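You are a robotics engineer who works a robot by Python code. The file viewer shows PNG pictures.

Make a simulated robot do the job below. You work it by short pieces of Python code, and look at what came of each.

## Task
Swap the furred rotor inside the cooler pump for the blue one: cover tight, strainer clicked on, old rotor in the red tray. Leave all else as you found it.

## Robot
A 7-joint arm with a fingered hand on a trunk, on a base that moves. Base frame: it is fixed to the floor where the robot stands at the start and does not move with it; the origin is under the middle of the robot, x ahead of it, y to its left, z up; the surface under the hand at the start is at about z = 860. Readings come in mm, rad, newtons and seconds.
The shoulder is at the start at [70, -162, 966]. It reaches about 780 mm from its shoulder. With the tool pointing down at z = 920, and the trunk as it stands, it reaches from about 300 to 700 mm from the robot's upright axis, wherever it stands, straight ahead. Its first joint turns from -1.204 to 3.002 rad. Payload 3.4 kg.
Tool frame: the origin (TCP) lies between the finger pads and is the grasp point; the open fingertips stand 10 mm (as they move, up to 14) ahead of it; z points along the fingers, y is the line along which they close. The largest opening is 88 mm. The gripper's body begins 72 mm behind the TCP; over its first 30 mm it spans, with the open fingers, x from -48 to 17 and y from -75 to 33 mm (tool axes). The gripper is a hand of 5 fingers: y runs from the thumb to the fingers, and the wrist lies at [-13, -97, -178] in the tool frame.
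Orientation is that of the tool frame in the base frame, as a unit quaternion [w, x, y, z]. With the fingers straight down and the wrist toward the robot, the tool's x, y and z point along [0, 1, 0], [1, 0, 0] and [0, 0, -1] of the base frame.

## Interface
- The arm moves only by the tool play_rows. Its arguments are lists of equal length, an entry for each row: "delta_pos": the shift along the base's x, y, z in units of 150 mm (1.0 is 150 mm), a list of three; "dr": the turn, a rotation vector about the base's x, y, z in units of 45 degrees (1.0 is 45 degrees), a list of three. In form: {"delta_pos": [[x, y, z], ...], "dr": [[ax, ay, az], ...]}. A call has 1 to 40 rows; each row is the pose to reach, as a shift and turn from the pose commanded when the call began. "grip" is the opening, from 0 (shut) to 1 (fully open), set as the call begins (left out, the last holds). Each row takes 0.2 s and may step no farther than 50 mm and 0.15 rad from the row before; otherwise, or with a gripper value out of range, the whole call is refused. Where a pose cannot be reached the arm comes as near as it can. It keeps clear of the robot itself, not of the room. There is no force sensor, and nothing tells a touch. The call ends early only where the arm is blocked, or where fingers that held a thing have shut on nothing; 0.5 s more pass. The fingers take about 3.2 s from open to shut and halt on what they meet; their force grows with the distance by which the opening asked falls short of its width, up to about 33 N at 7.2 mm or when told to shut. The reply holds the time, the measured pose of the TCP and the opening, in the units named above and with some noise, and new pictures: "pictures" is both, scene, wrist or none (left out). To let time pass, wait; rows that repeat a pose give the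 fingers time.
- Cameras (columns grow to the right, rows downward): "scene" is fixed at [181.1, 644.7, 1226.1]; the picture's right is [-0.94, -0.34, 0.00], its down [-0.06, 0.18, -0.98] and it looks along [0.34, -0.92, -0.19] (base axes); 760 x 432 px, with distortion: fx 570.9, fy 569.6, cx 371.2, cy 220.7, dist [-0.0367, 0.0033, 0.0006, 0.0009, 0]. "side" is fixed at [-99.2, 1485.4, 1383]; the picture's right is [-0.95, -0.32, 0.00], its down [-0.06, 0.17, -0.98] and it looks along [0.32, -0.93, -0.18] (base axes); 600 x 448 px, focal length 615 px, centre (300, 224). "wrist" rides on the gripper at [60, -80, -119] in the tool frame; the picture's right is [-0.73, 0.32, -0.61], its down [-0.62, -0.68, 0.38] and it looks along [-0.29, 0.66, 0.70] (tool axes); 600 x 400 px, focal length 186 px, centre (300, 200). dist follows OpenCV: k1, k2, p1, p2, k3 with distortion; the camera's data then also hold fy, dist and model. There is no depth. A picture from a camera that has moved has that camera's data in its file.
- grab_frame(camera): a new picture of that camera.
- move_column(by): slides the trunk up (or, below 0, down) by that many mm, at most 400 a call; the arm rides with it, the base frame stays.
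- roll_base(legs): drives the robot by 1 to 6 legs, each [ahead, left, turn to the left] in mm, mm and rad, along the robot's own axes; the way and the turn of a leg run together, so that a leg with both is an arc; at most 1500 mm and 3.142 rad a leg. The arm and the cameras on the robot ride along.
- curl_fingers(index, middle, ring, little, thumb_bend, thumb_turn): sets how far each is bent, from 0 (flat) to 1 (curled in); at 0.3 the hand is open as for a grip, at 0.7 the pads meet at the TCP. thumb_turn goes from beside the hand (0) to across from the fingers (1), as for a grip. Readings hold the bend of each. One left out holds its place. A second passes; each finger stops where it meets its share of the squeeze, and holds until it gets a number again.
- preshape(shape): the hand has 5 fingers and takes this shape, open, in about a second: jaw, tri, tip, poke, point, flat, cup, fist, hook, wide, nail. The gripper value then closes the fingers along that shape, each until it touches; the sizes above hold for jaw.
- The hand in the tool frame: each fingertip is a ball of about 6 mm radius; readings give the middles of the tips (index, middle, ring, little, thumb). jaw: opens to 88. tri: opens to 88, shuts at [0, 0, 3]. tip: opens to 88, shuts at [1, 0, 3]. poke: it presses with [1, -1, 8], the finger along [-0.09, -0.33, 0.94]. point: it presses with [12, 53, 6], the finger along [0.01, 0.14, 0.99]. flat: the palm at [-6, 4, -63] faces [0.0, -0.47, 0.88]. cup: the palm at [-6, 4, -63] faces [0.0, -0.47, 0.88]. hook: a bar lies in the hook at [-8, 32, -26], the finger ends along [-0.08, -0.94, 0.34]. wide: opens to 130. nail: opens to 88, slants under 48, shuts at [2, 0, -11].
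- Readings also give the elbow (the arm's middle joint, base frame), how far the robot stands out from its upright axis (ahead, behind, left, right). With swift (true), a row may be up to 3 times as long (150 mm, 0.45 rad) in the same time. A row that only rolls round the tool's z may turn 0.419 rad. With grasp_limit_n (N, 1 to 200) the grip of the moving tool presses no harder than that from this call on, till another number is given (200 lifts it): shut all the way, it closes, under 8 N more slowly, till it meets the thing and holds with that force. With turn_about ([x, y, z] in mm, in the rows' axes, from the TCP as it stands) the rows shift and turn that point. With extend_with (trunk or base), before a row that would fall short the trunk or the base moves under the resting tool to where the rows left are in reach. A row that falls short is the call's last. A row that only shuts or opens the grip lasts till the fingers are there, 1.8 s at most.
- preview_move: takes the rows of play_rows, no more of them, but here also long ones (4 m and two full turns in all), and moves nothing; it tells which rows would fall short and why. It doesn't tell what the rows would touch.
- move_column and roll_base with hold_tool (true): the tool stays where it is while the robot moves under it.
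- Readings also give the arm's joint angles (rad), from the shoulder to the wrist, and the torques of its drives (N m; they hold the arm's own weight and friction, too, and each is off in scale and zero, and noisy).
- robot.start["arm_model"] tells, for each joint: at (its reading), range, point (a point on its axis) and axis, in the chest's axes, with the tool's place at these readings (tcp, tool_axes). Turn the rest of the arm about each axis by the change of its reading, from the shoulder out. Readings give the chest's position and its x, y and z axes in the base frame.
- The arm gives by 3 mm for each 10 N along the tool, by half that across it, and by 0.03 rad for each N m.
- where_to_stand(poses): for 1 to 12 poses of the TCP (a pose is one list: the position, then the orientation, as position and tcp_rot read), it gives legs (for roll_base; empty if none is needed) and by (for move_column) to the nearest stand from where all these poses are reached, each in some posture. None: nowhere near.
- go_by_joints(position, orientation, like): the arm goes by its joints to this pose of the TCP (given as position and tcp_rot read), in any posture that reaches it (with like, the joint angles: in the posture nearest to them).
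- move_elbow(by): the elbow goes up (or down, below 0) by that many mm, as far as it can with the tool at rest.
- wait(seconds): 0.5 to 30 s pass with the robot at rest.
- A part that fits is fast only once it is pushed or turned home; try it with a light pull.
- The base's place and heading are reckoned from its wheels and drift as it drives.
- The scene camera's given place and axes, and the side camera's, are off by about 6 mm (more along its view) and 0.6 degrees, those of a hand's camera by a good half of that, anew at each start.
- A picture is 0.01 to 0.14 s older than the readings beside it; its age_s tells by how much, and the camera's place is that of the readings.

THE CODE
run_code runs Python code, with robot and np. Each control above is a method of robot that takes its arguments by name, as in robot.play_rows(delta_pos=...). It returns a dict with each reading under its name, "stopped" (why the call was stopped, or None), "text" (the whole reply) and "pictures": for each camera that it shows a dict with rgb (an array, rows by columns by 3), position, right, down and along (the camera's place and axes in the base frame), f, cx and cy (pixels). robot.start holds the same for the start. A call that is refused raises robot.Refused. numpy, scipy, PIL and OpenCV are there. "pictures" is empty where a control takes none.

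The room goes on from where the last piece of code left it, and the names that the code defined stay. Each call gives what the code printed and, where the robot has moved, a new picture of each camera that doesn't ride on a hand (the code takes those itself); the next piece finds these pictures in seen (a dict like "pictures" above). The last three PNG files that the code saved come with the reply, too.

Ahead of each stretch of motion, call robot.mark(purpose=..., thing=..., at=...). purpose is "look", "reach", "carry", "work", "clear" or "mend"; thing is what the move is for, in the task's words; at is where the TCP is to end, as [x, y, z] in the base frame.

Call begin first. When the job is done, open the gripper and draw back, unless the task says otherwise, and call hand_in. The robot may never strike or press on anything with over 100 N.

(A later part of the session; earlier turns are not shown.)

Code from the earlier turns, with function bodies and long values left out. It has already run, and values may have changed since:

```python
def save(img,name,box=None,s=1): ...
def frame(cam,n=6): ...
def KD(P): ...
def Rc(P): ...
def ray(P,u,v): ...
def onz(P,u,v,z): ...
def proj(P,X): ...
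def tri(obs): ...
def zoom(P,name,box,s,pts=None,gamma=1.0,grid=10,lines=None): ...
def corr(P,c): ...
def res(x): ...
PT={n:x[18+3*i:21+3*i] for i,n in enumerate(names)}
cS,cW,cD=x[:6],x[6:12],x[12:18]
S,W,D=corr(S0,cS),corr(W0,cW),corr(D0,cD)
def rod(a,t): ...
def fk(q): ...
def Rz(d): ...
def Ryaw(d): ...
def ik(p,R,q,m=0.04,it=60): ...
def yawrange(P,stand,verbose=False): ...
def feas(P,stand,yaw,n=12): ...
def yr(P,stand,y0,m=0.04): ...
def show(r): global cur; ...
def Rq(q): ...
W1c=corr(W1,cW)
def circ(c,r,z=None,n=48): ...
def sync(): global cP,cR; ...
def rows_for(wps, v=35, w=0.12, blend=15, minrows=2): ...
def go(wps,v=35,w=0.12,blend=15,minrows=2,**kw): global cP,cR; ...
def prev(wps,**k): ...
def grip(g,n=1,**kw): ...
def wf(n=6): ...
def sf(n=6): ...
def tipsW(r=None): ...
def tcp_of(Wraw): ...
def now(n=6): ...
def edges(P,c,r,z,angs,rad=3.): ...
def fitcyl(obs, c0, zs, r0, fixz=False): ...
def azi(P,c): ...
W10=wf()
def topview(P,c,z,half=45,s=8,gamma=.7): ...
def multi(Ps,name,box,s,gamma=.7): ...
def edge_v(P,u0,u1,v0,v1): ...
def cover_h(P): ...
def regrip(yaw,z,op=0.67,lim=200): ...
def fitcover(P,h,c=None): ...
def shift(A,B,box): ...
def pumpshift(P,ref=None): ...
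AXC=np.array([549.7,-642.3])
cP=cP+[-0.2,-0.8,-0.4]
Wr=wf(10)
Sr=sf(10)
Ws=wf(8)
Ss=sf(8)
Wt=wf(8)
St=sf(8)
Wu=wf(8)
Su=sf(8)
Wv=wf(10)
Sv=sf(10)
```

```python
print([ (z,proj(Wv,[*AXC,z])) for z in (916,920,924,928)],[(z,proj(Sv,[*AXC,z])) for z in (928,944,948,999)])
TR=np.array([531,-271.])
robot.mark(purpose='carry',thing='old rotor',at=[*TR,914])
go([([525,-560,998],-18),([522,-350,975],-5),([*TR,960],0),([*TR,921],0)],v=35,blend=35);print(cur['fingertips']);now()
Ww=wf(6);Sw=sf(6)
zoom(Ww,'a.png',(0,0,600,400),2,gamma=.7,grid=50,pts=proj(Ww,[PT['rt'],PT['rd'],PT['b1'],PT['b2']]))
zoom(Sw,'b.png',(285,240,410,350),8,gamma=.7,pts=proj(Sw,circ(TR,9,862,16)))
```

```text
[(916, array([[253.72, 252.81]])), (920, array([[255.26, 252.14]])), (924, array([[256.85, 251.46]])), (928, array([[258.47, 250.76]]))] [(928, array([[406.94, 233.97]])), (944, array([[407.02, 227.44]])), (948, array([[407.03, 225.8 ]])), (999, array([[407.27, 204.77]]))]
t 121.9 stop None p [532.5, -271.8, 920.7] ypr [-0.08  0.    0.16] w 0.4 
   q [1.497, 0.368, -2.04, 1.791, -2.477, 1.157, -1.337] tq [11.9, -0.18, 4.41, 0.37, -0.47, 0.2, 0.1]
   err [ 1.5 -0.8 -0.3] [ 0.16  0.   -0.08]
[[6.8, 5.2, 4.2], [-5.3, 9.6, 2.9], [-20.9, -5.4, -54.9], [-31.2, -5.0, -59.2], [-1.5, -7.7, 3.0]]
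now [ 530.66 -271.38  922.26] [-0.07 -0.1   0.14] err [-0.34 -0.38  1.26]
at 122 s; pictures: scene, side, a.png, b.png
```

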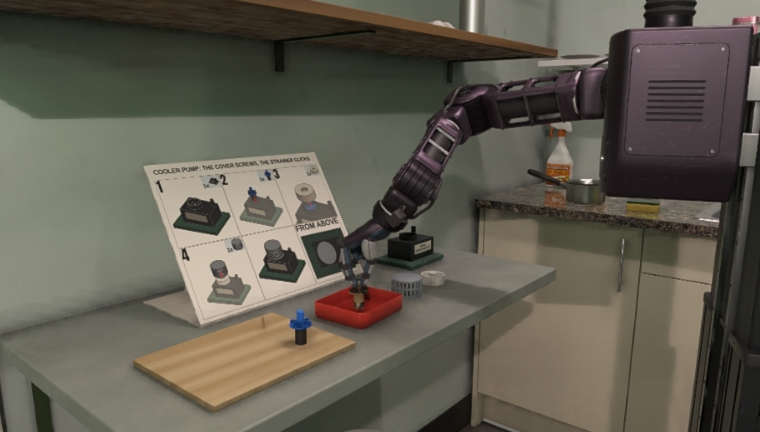

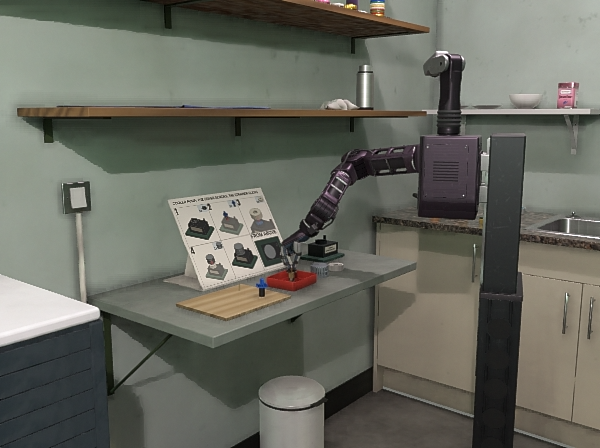

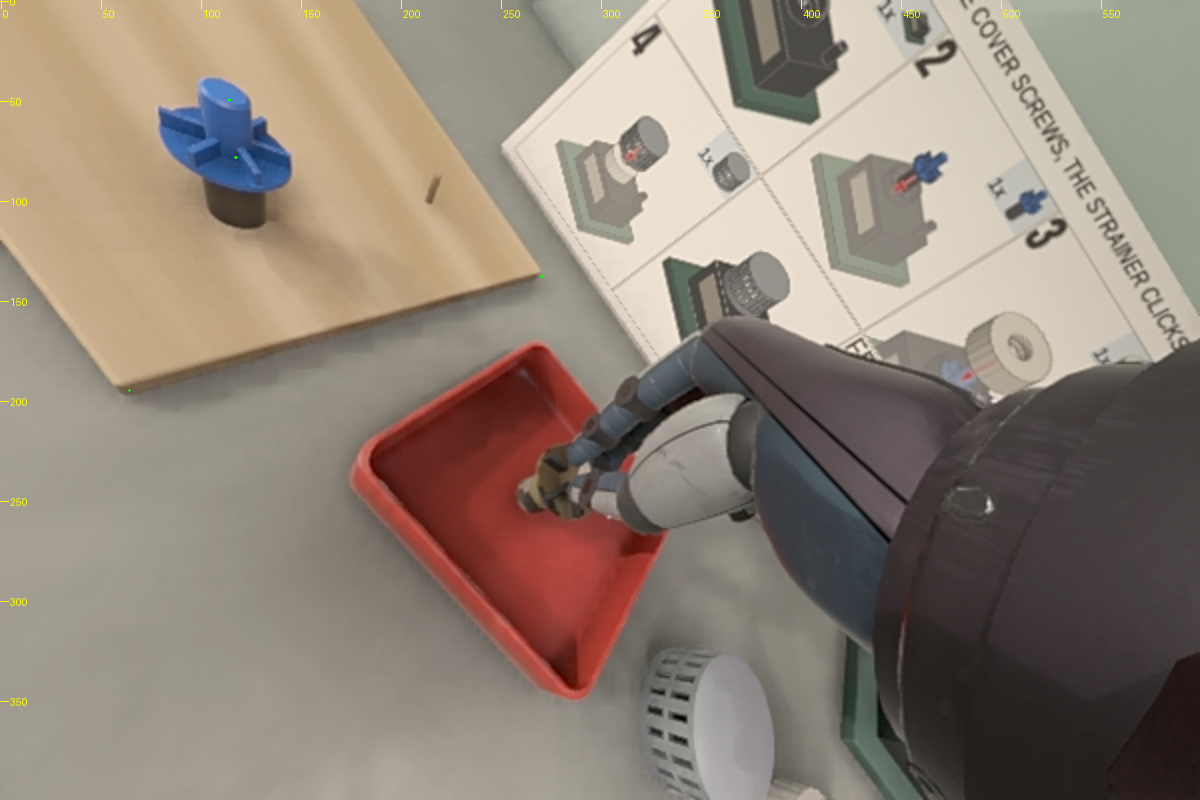

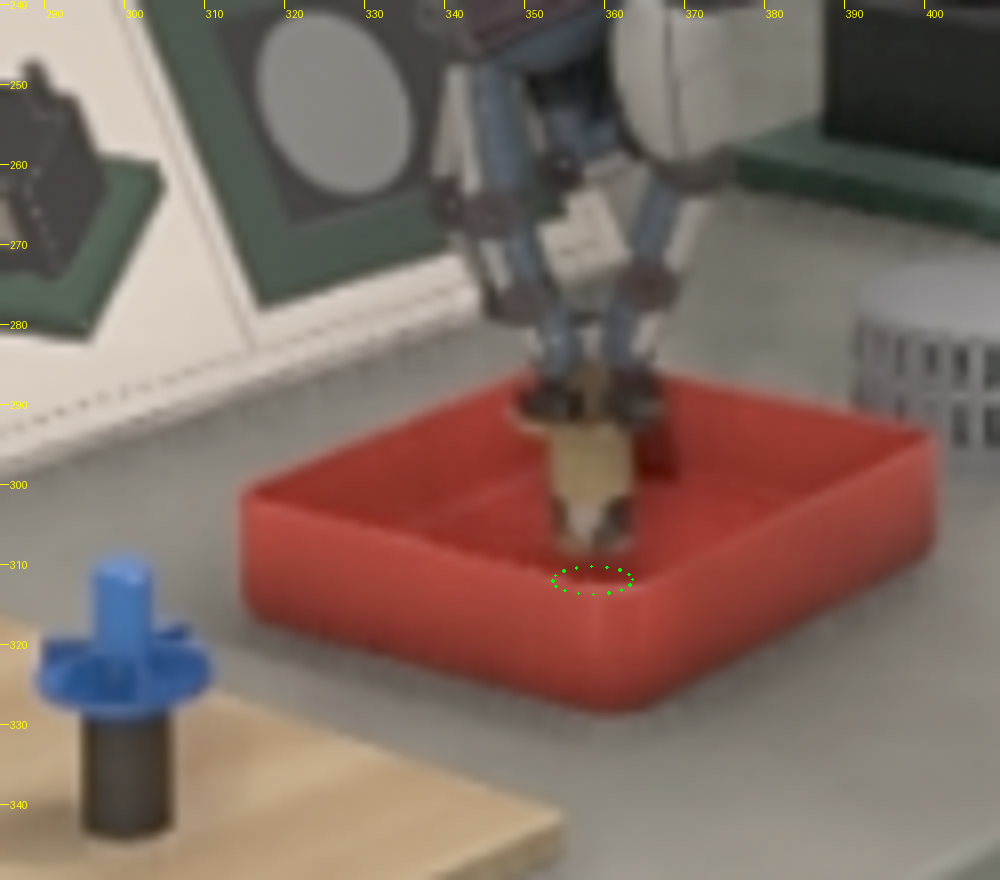

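```python
go([([*TR,913],0)],v=3.5)
robot.mark(purpose='clear',thing='old rotor',at=[*TR,945])
grip(0.3);now()
Wx=wf(8);Sx=sf(6)
zoom(Wx,'a.png',(70,30,160,120),11,gamma=.7)
multi([Wv,Ww,Wx],'b.png',(250,195,325,275),8,gamma=.55)
print(tri([(Wx,111.7,47),(Sx,299.8,310.5)]),tri([(Wx,111.7,47),(Sx,299.8,310.5),(W,198.5,225.8)]),tri([(Ww,111.7,47),(W,198.5,225.8)]))
```

```text
t 123.0 stop None p [531.3, -271.6, 915.2] ypr [-0.08  0.    0.16] w 0.5 
   q [1.484, 0.363, -2.046, 1.775, -2.491, 1.15, -1.332] tq [11.75, -0.64, 4.29, -0.14, -0.3, 0.02, -0.02]
   err [ 0.3 -0.6  2.2] [ 0.16  0.   -0.08]
t 124.5 stop None p [531.2, -271.6, 915.3] ypr [-0.08  0.    0.16] w 25.8 
   q [1.484, 0.363, -2.046, 1.775, -2.491, 1.15, -1.332] tq [12.05, -0.09, 4.31, 0.23, -0.35, 0.11, 0.04]
   tips [[7.4, 18.8, 3.5], [-6.7, 18.9, 3.0], [-20.9, -6.7, -46.9], [-30.2, -6.3, -53.4], [0.8, -19.7, 3.4]] bend [0.58, 0.58, 0.96, 0.97, 0.59, 1.0]
now [ 531.31 -270.65  913.11] [-0.14 -0.11  0.1 ] err [0.31 0.35 0.11]
(array([558.62, -99.19, 918.56]), [2.7, 2.7]) (array([559.46, -98.16, 918.58]), [3.4, 2.3, 1.8]) (array([559.18, -97.04, 922.65]), [0.4, 0.4])
at 125 s; pictures: scene, side, a.png, b.png
```

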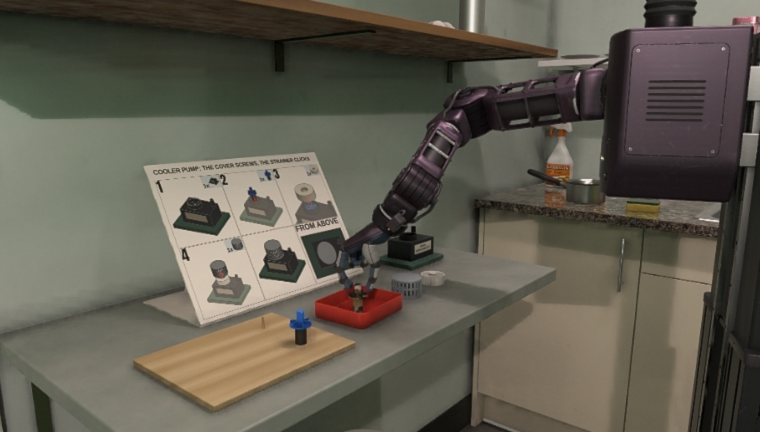

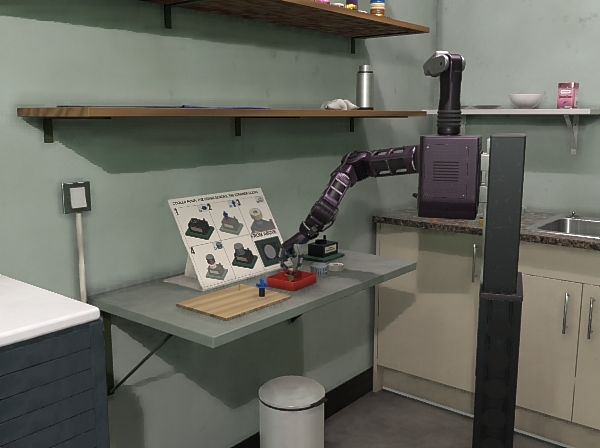

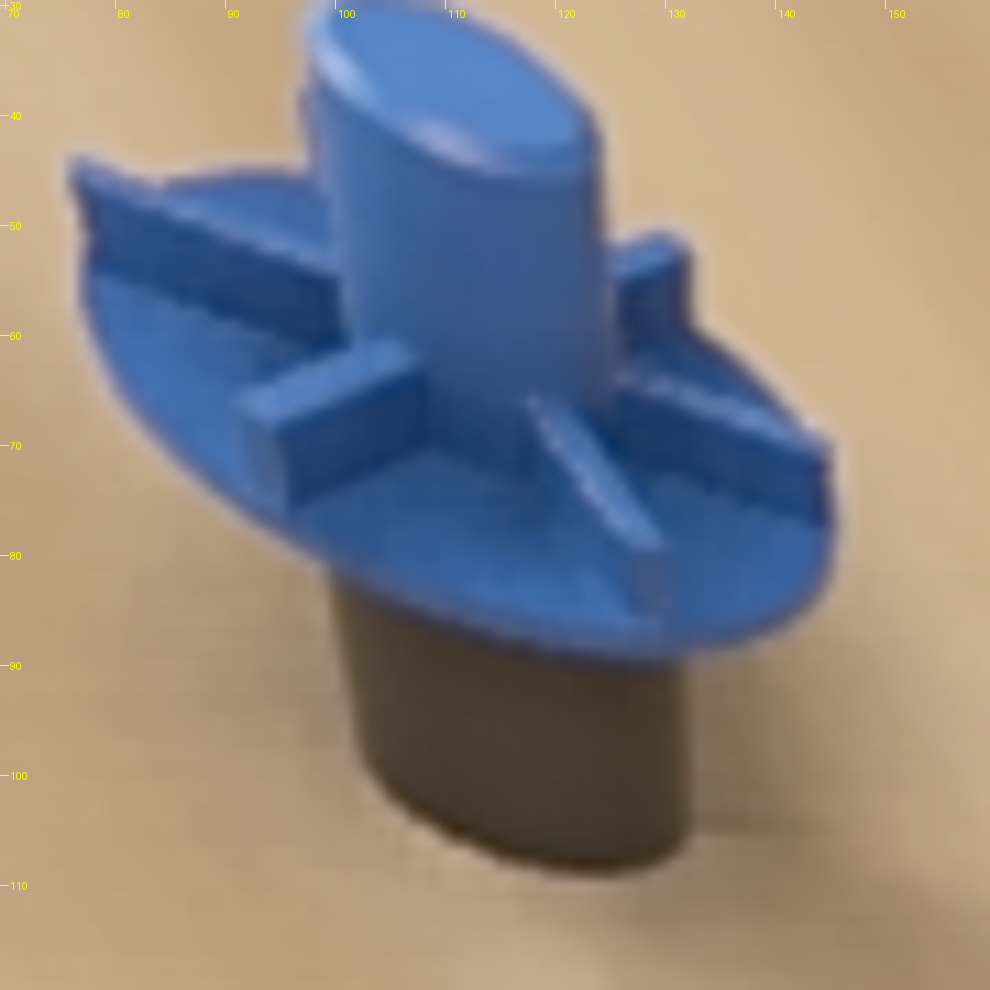

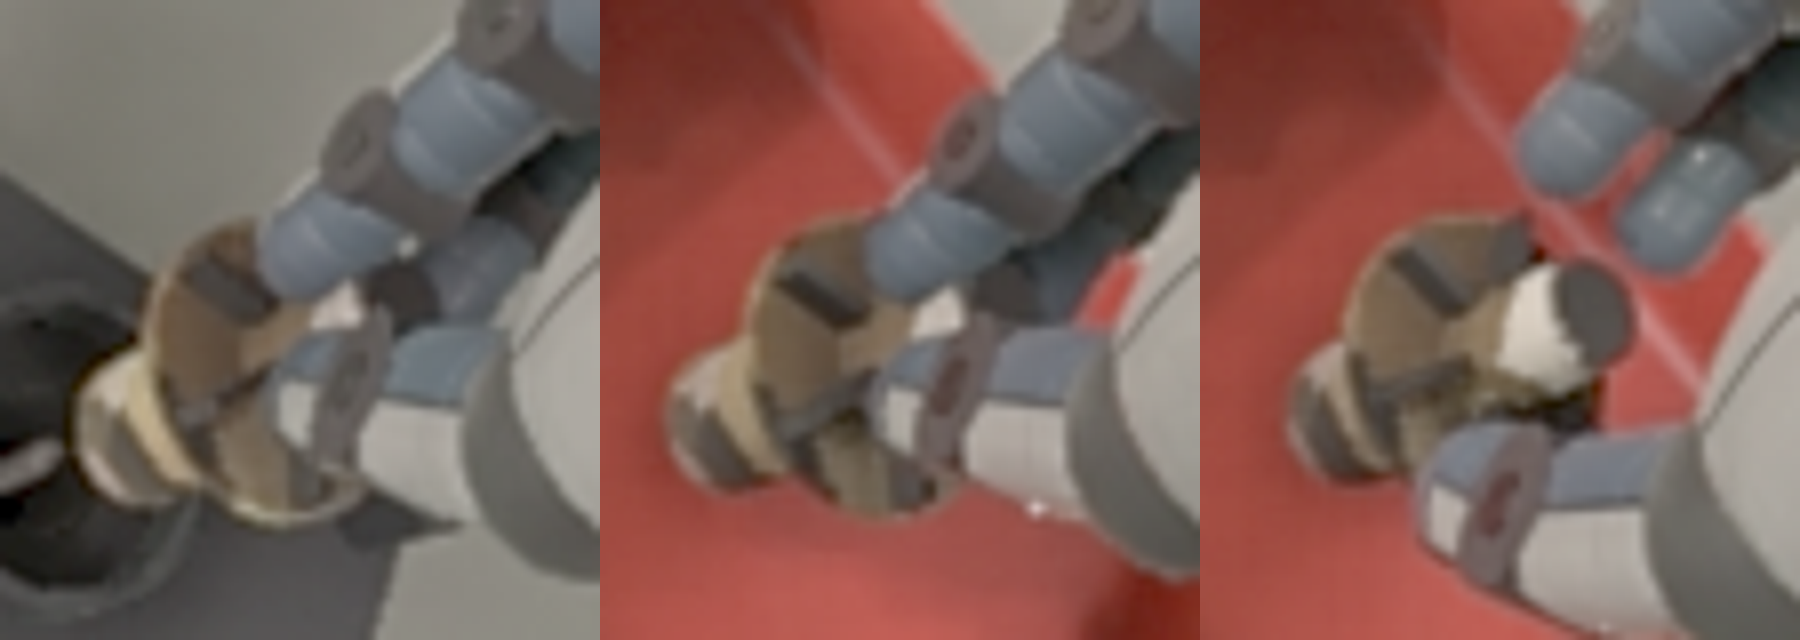

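```python
BR,e=tri([(Wx,110.5,37),(Ww,111.7,47),(Sx,299.8,310.5),(W,198.5,225.8)]);print(BR,e)
robot.mark(purpose='reach',thing='blue rotor',at=[BR[0],BR[1],919.5])
go([([*TR,950],0),([BR[0]-3,BR[1]-15,958],0),([BR[0],BR[1],941],0)],v=30,blend=25);now()
Wy=wf(8);Sy=sf(8)
zoom(Wy,'a.png',(235,190,335,290),11,gamma=.7,pts=np.vstack([proj(Wy,circ(BR,16.5,899)),proj(Wy,circ(BR,5.75,None,16))]))
zoom(Sy,'b.png',(270,275,340,350),13,gamma=.7,pts=proj(Sy,tipsW()))
```

```text
[559.4  -96.82 921.37] [1.0, 0.8, 0.0, 0.7]
t 126.8 stop None p [562.2, -94.0, 942.3] ypr [-0.08  0.08  0.08] w 25.7 
   q [1.372, -0.161, -1.808, 1.155, -2.344, 1.234, -1.578] tq [12.34, -1.83, 3.66, 0.38, -0.44, -0.09, 0.08]
   err [2.8  2.82 1.3 ] [ 0.08  0.08 -0.08]
now [561.58 -96.14 942.07] [-0.07 -0.01 -0.08] err [2.18 0.68 1.07]
at 127 s; pictures: scene, side, a.png, b.png
```

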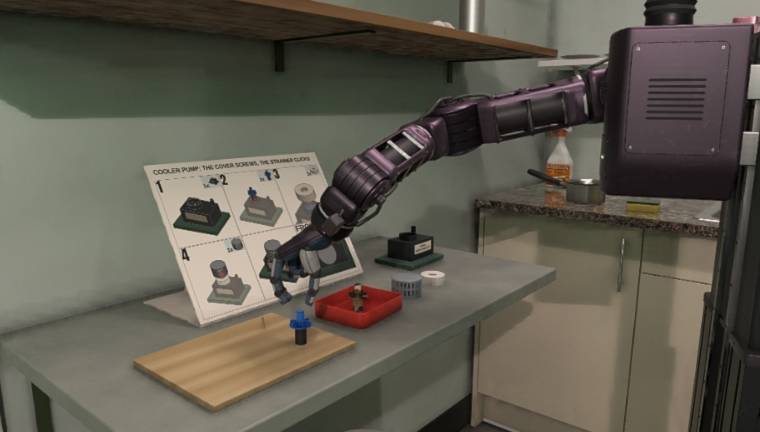

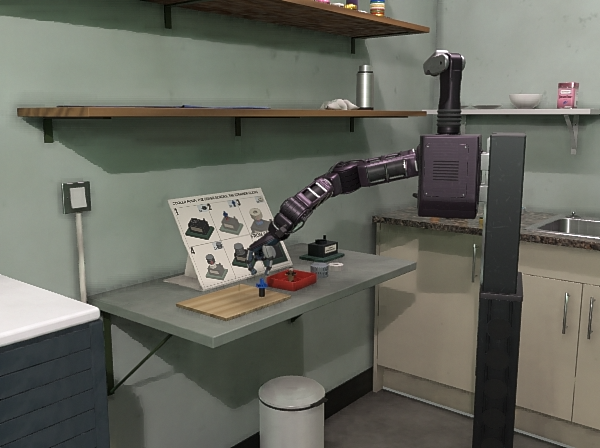

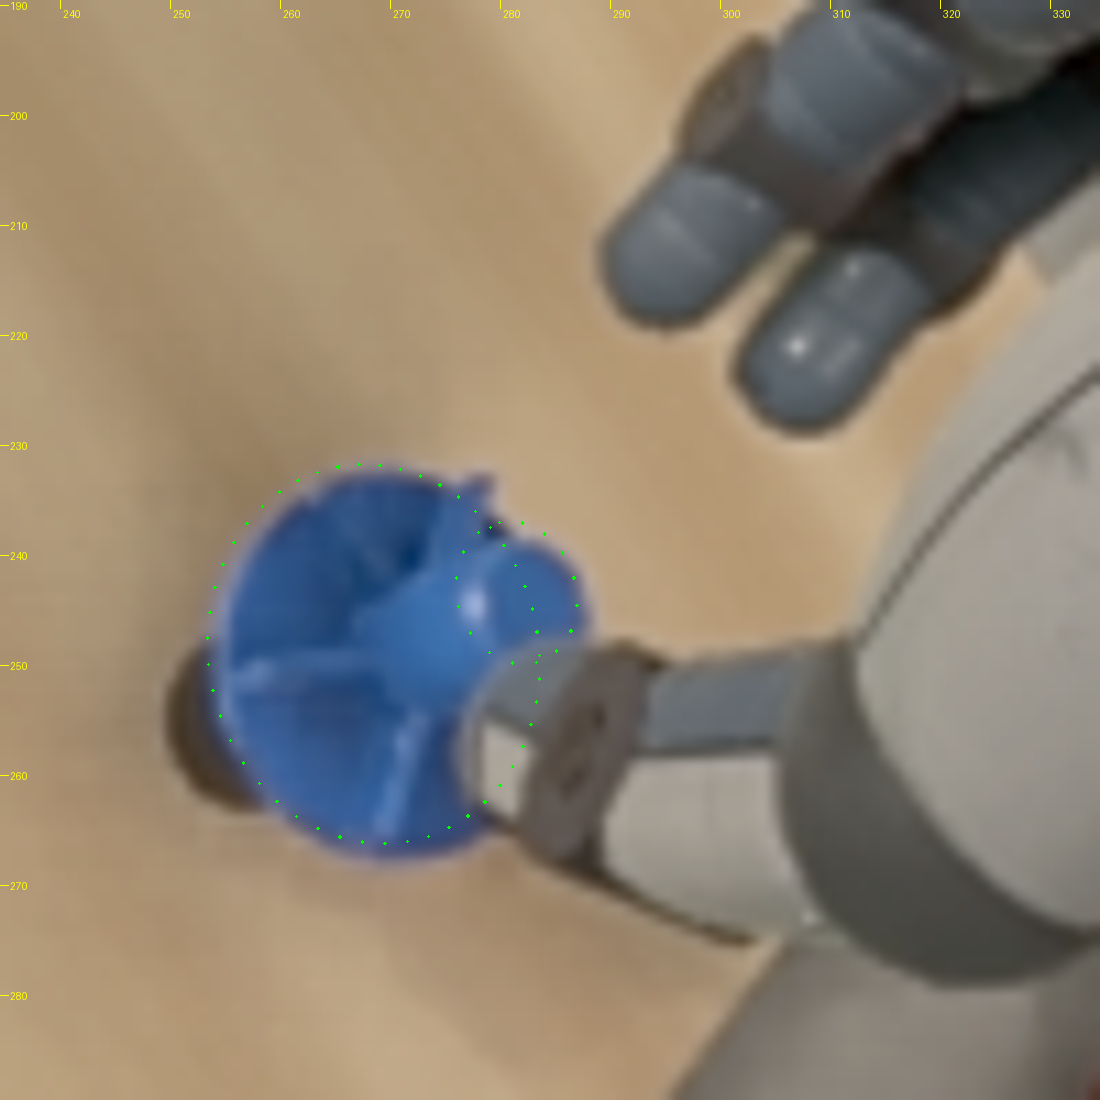

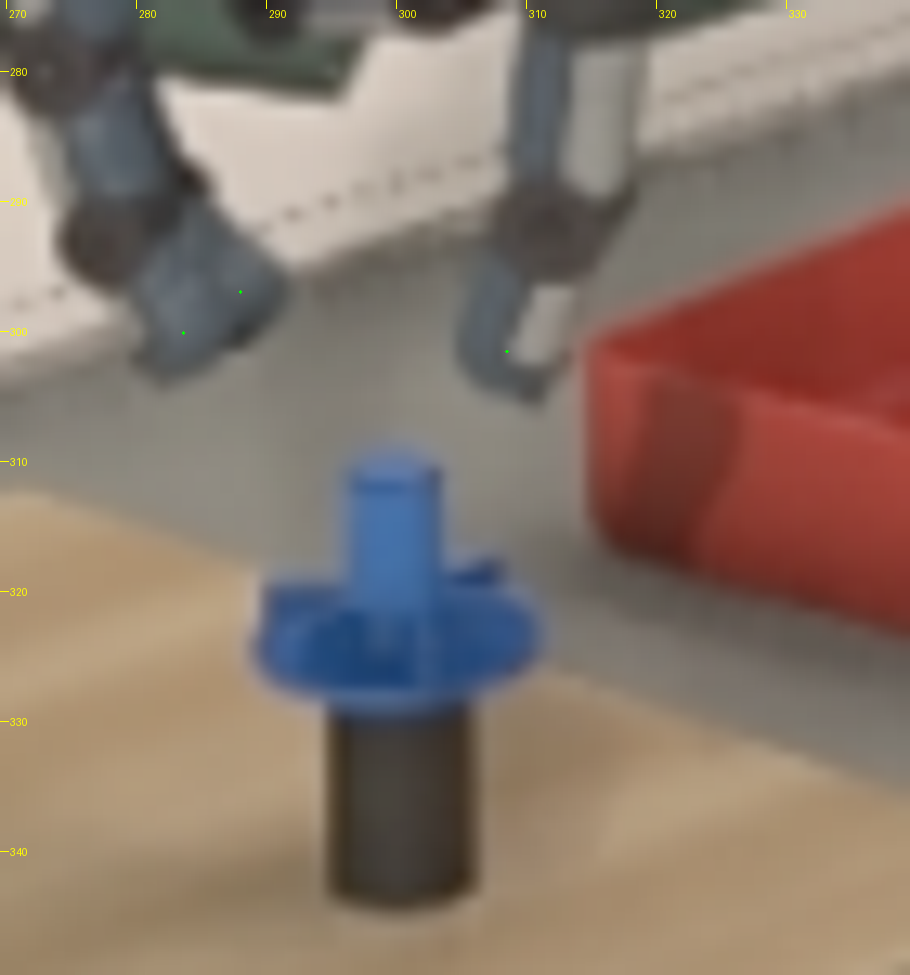

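```python
d=onz(Wy,282.5,244.5,921.4)-onz(Wy,284,240.2,921.4);print(d)
tg=cP[:2]+d[:2]+[0.2,-0.6];print(tg)
go([([*tg,930],0),([*tg,918.3],0)],v=8,blend=6,grip=0.23);print(cur['fingertips']);now()
Wz=wf(8);Sz=sf(8)
zoom(Wz,'a.png',(250,200,325,275),12,gamma=.7,grid=5);zoom(Ws,'b.png',(250,200,325,275),12,gamma=.6,grid=5)
zoom(Sz,'c.png',(270,285,330,350),13,gamma=.7,pts=proj(Sz,tipsW()))
```

```text
[-4.35 -0.42  0.  ]
[555.25 -97.85]
t 128.3 stop None p [556.2, -97.9, 918.1] ypr [-0.08  0.    0.16] w 20.9 
   q [1.293, -0.15, -1.785, 1.15, -2.431, 1.236, -1.573] tq [12.31, -1.55, 3.82, 0.68, -0.38, -0.05, 0.04]
   err [ 0.95 -0.05 -0.2 ] [ 0.16  0.   -0.08]
[[6.8, 17.0, 2.7], [-7.1, 16.5, 2.8], [-21.4, -6.0, -46.1], [-31.3, -7.1, -52.5], [0.2, -15.9, 2.1]]
now [555.14 -98.08 916.52] [-0.16 -0.18  0.1 ] err [-0.11 -0.24 -1.78]
at 128 s; pictures: scene, side, a.png, b.png, c.png
```

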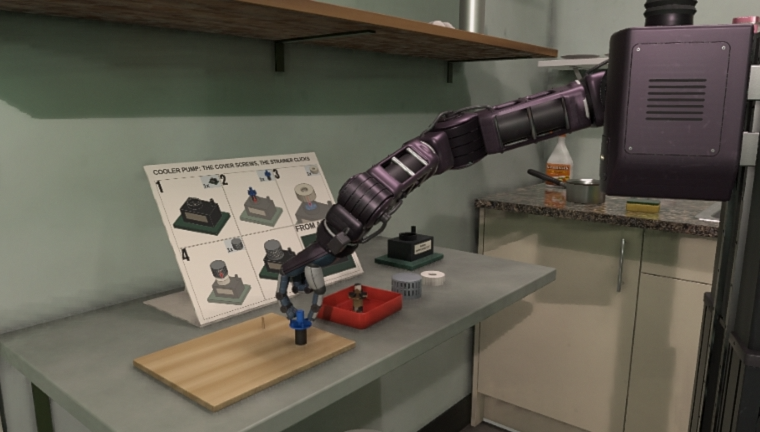

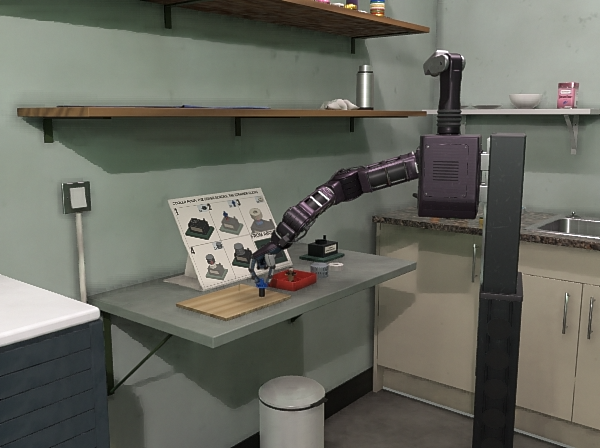

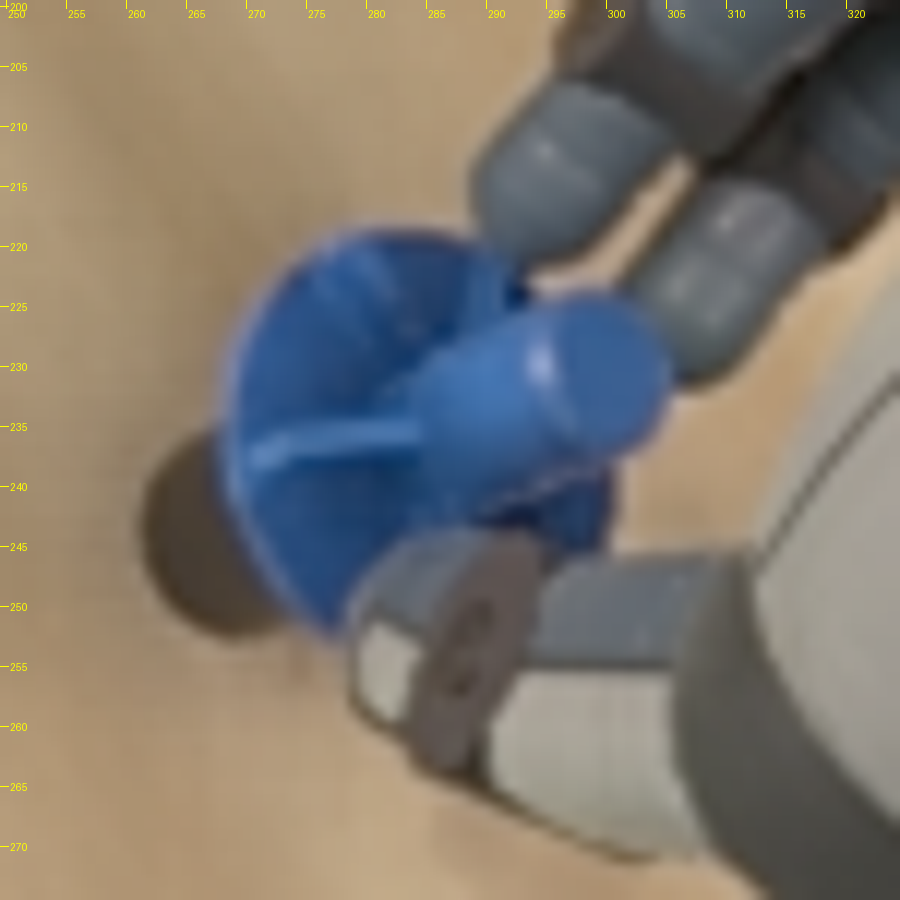

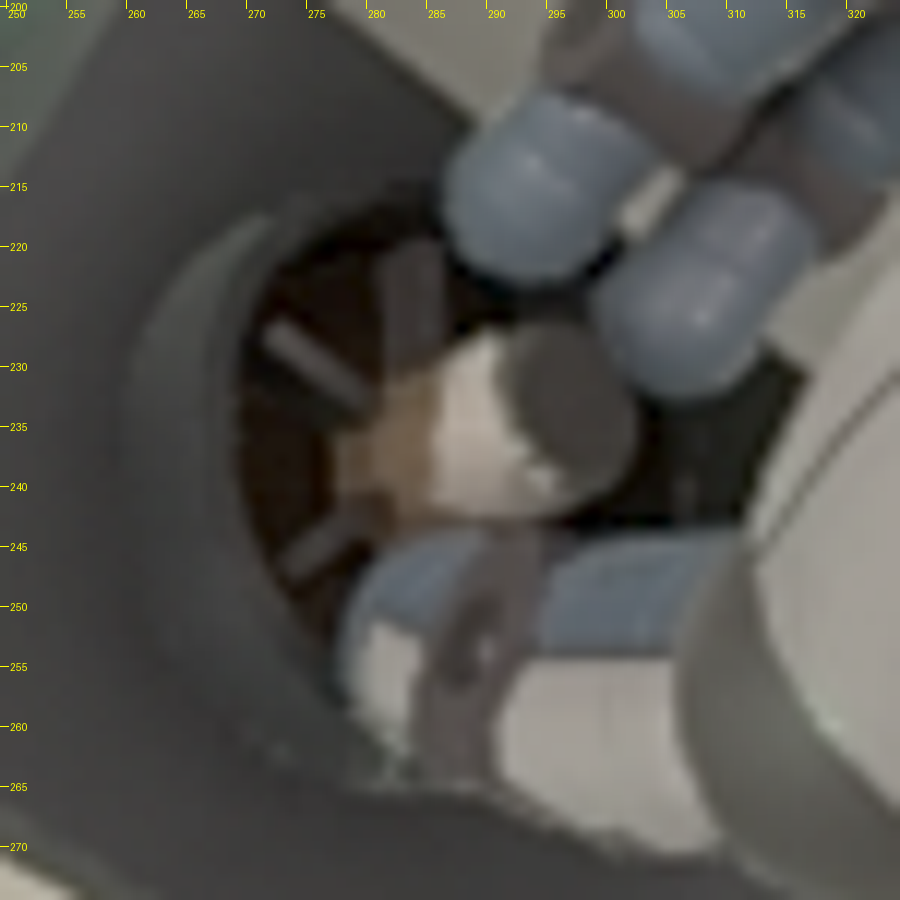

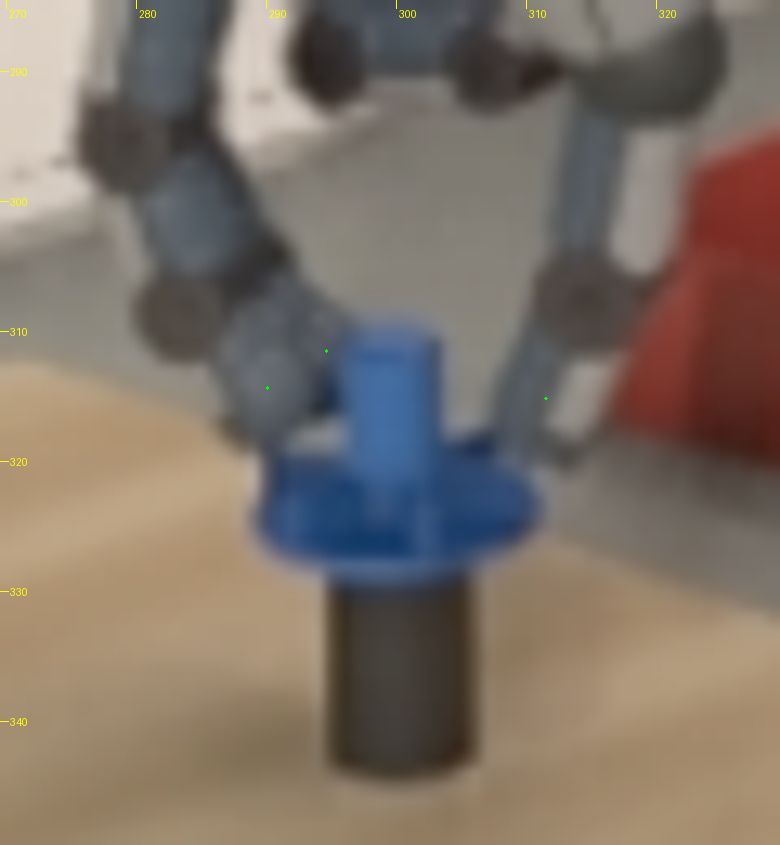

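```python
tg=tg+[1.6,0]
go([([*tg,919.3],0)],minrows=2,grip=0.0,grasp_limit_n=7.5);print(cur['fingertips']);now()
Wa1=wf(8);Sa1=sf(8)
multi([Wz,Wa1],'a.png',(250,200,325,275),11)
multi([Sz,Sa1],'b.png',(270,285,330,350),13)
```

```text
t 130.4 stop None p [558.5, -97.2, 918.7] ypr [-0.08  0.    0.  ] w 5.1 
   q [1.295, -0.154, -1.785, 1.145, -2.431, 1.234, -1.576] tq [12.26, -2.57, 4.02, 0.66, -0.29, -0.2, 0.09]
   err [ 1.65  0.65 -0.6 ] [ 0.    0.   -0.08]
[[8.3, 9.0, 4.0], [-7.2, 6.7, 2.7], [-20.4, -4.8, -54.2], [-31.1, -5.6, -57.4], [1.2, -9.1, 1.8]]
now [555.04 -95.98 918.03] [-0.23 -0.12  0.01] err [-1.81  1.87 -1.27]
at 130 s; pictures: scene, side, a.png, b.png
```

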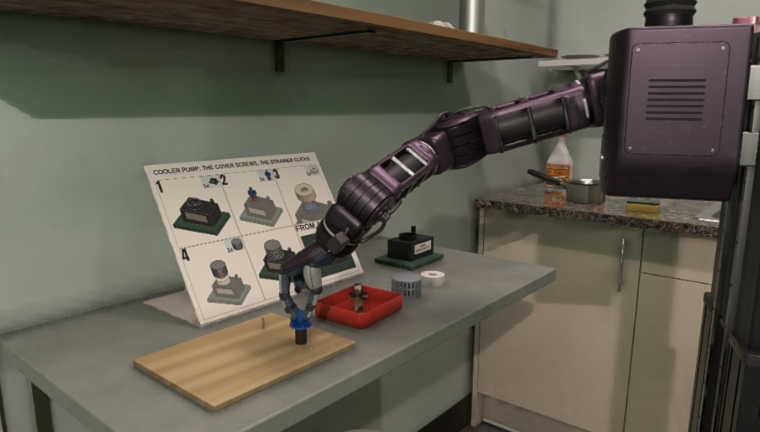

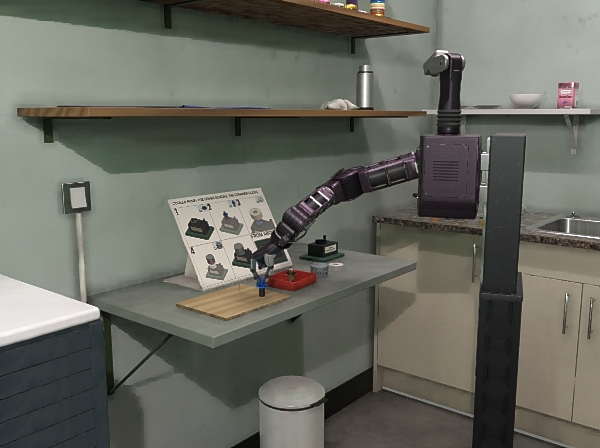

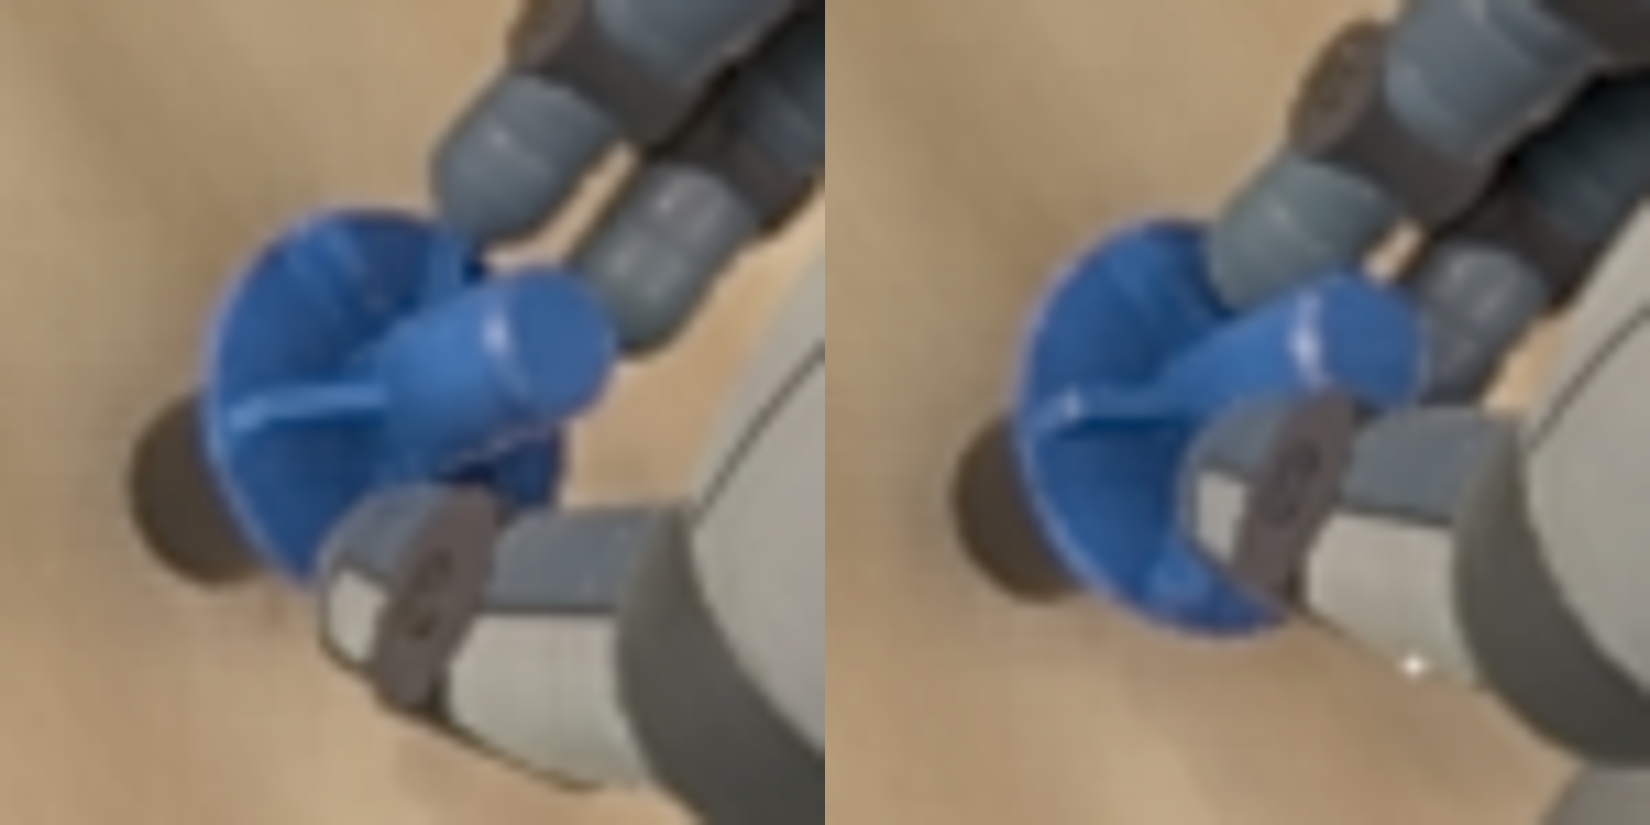

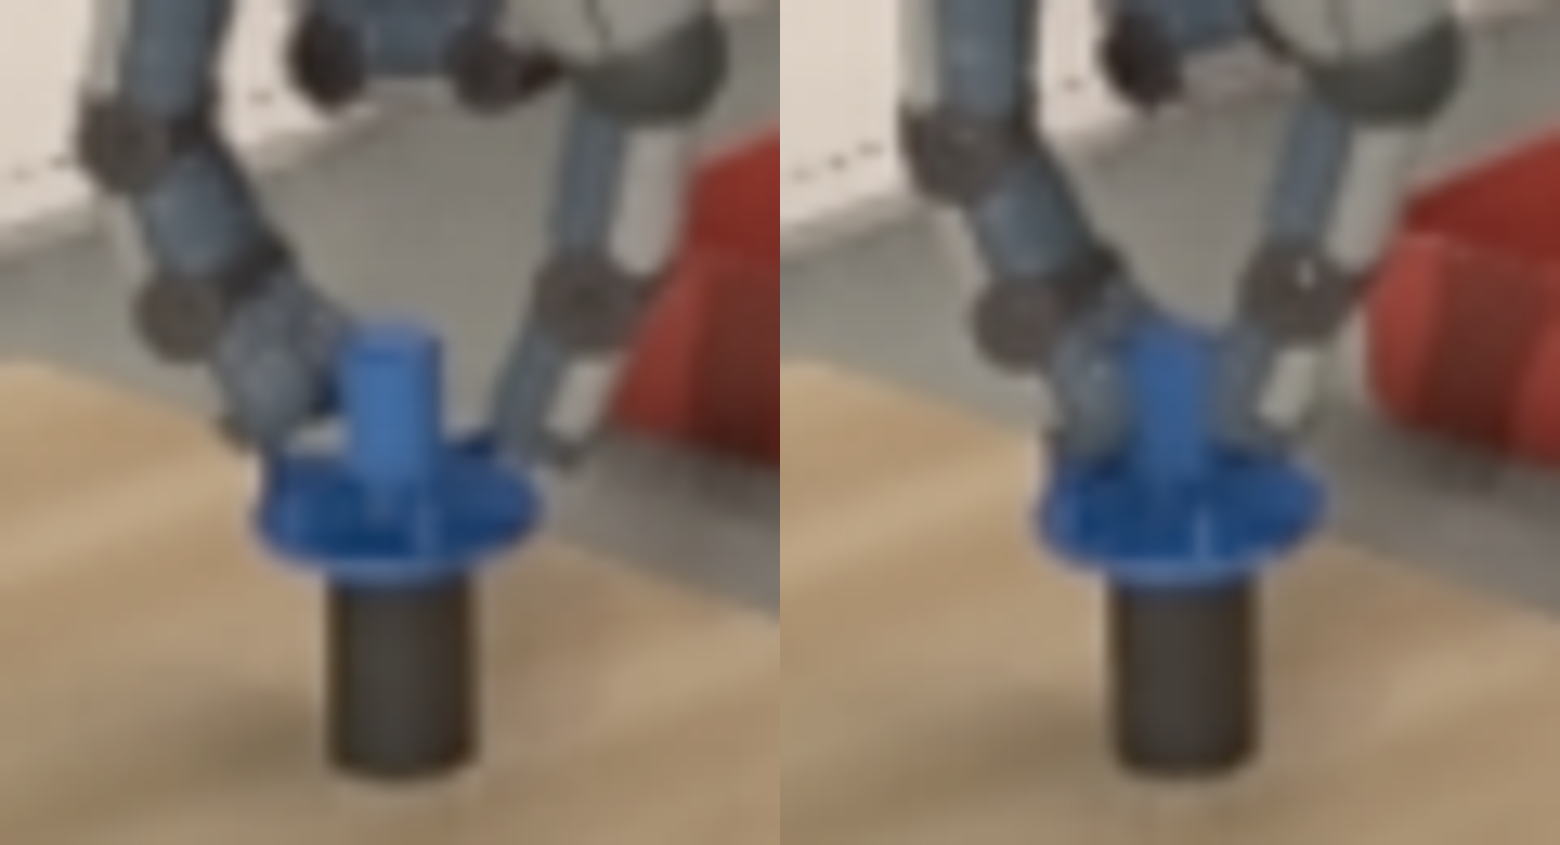

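```python
robot.mark(purpose='carry',thing='blue rotor',at=[*AXC,985])
go([([*tg,958],0)],v=9);print(cur['fingertips']);now()
Wa2=wf(8);Sa2=sf(8)
multi([Wa1,Wa2],'a.png',(250,200,325,275),11)
multi([Sa1,Sa2],'b.png',(270,265,330,350),11)
```

```text
t 132.0 stop None p [555.8, -96.6, 958.2] ypr [-0.16  0.    0.16] w 4.9 
   q [1.37, -0.131, -1.744, 1.227, -2.374, 1.304, -1.585] tq [13.14, -2.12, 4.38, 0.5, -0.37, -0.04, 0.01]
   err [-1.05  1.25  0.2 ] [ 0.16  0.   -0.16]
[[7.1, 8.4, 3.7], [-7.2, 6.7, 2.7], [-20.6, -3.5, -55.2], [-31.4, -5.1, -59.5], [1.2, -9.1, 1.8]]
now [554.39 -96.54 957.53] [-0.12 -0.04 -0.  ] err [-2.46  1.31 -0.47]
at 132 s; pictures: scene, side, a.png, b.png
```

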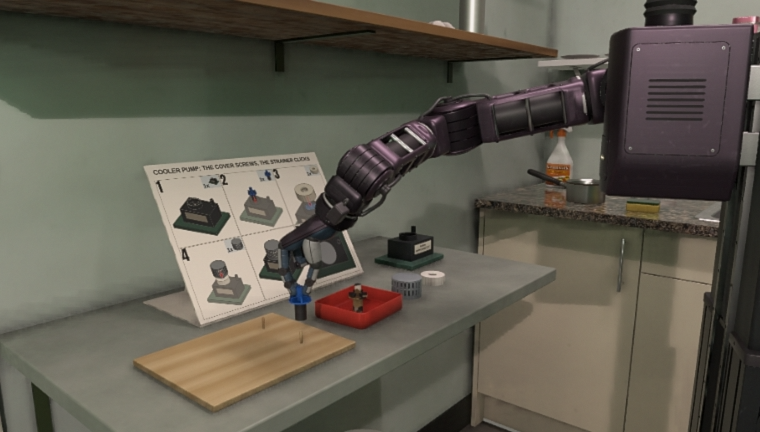

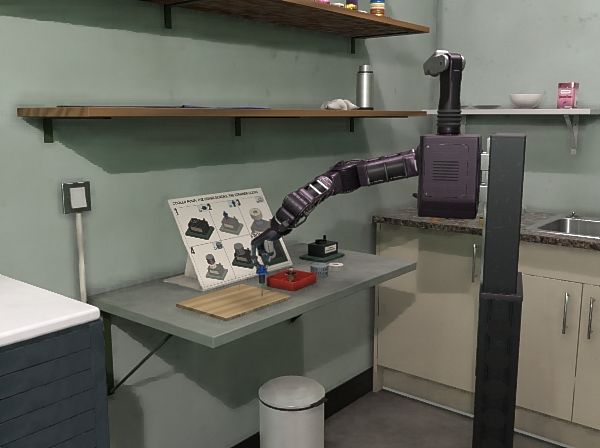

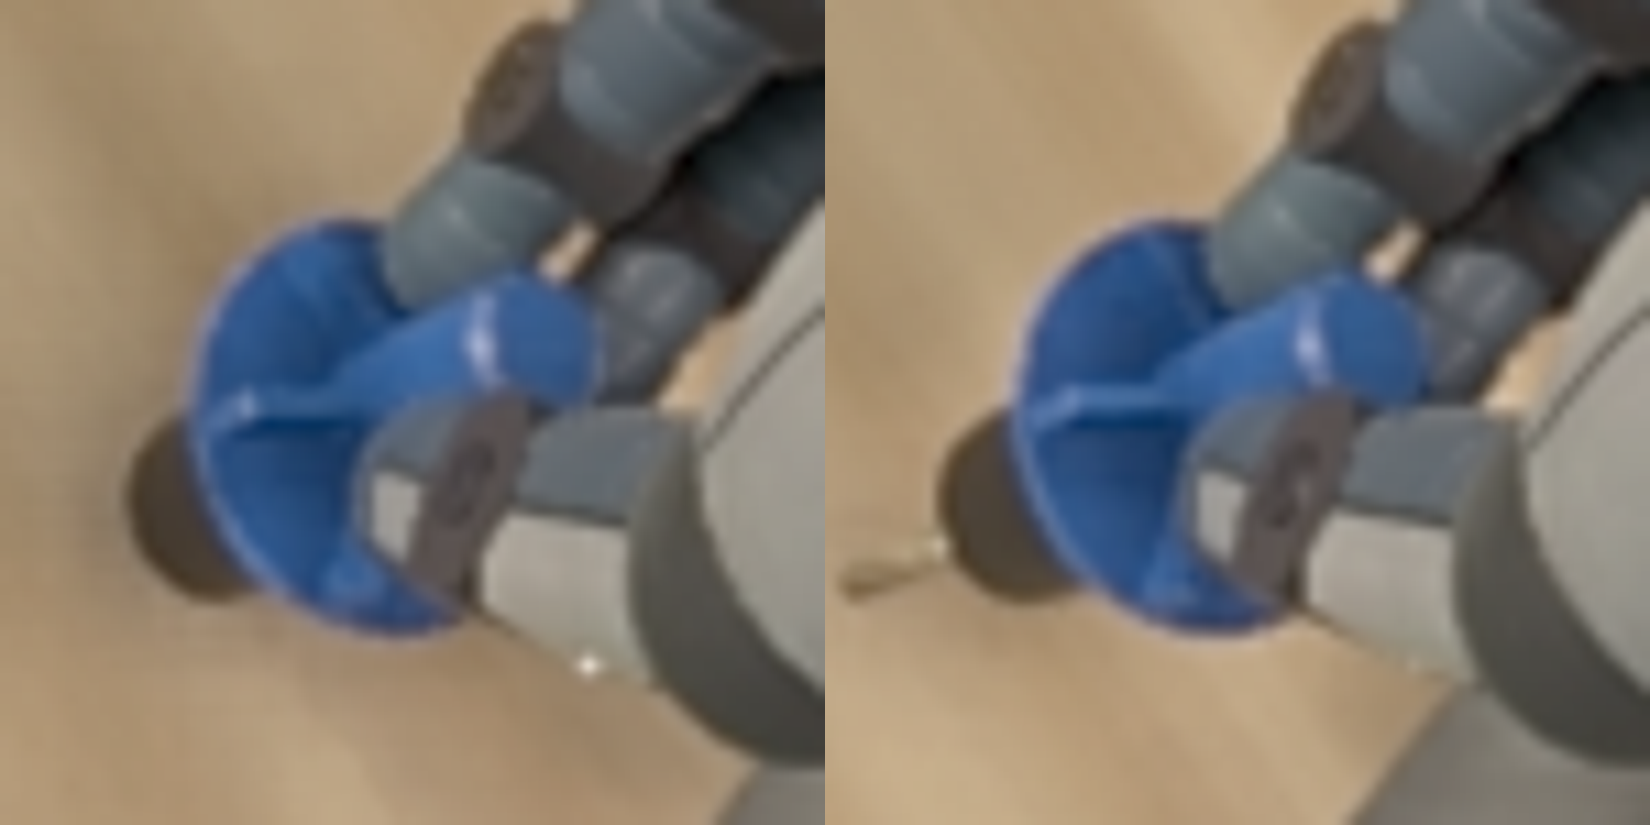

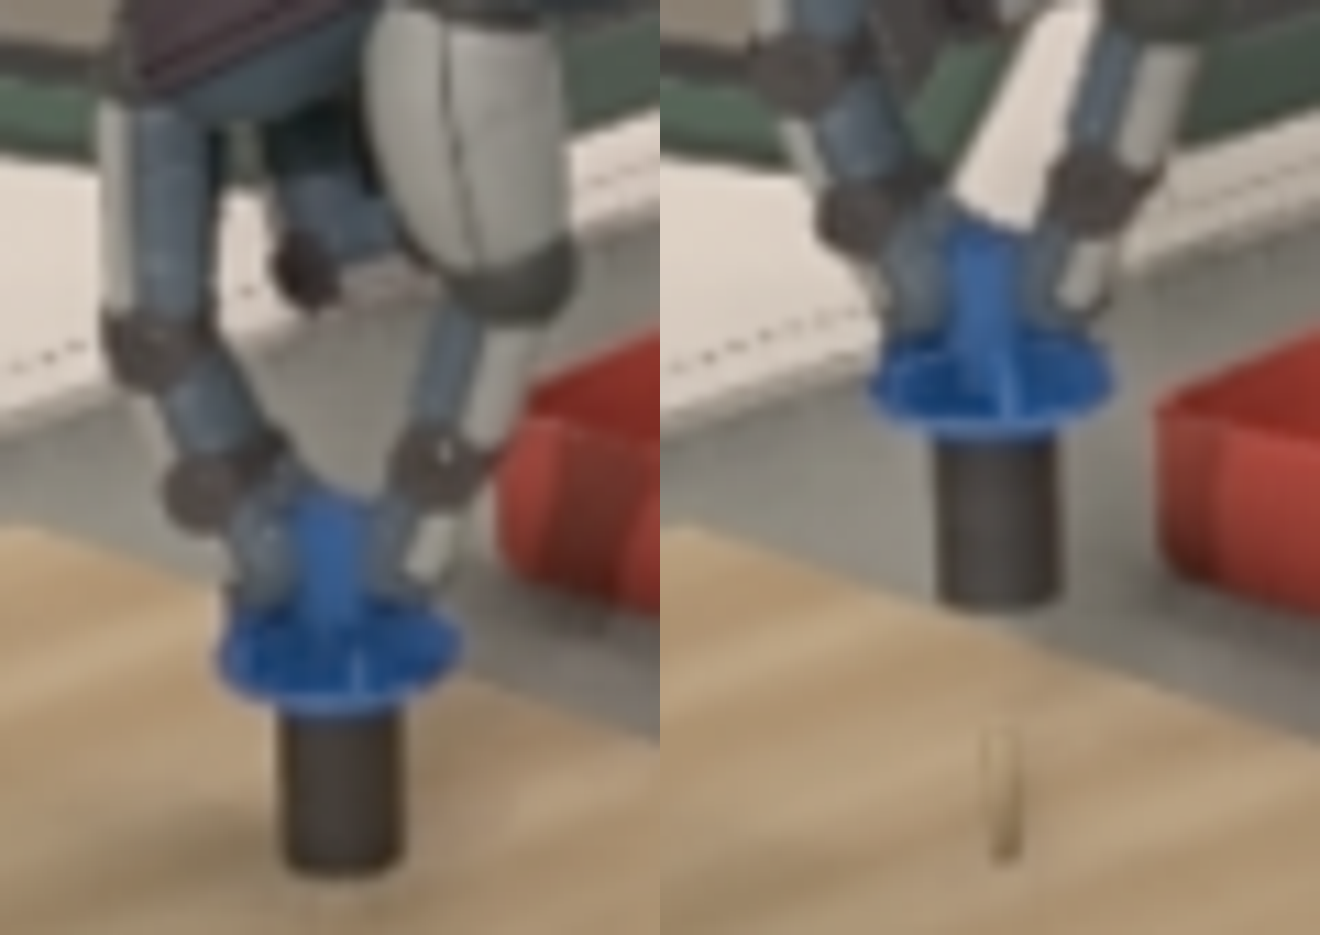

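```python
go([([545,-160,992],-2),([535,-560,995],-18),([*AXC,993],-20),([*AXC,984],-20)],v=33,blend=22);print(cur['fingertips']);now()
Wa3=wf(12);Sa3=sf(12);Da3=corr(frame('side',12),cD)
zoom(Wa3,'a.png',(235,205,315,280),14,gamma=.5,grid=5)
zoom(Sa3,'b.png',(388,200,428,245),22,gamma=.6,grid=5)
```

```text
t 136.7 stop None p [551.2, -643.2, 981.6] ypr [-19.79  -0.12  -0.23] w 4.9 
   q [1.759, 1.194, -2.152, 1.689, -2.211, 0.808, -1.937] tq [8.6, -2.64, 5.02, -0.15, -0.36, -0.2, 0.08]
   err [ 1.5 -0.9 -2.4] [-0.25 -0.04  0.21]
[[7.1, 8.4, 3.7], [-7.2, 6.7, 2.7], [-20.6, -3.5, -55.2], [-31.4, -5.1, -59.5], [1.2, -9.1, 1.8]]
now [ 549.63 -642.18  982.01] [-19.95  -0.18  -0.38] err [-0.07  0.12 -1.99]
at 137 s; pictures: scene, side, a.png, b.png
```

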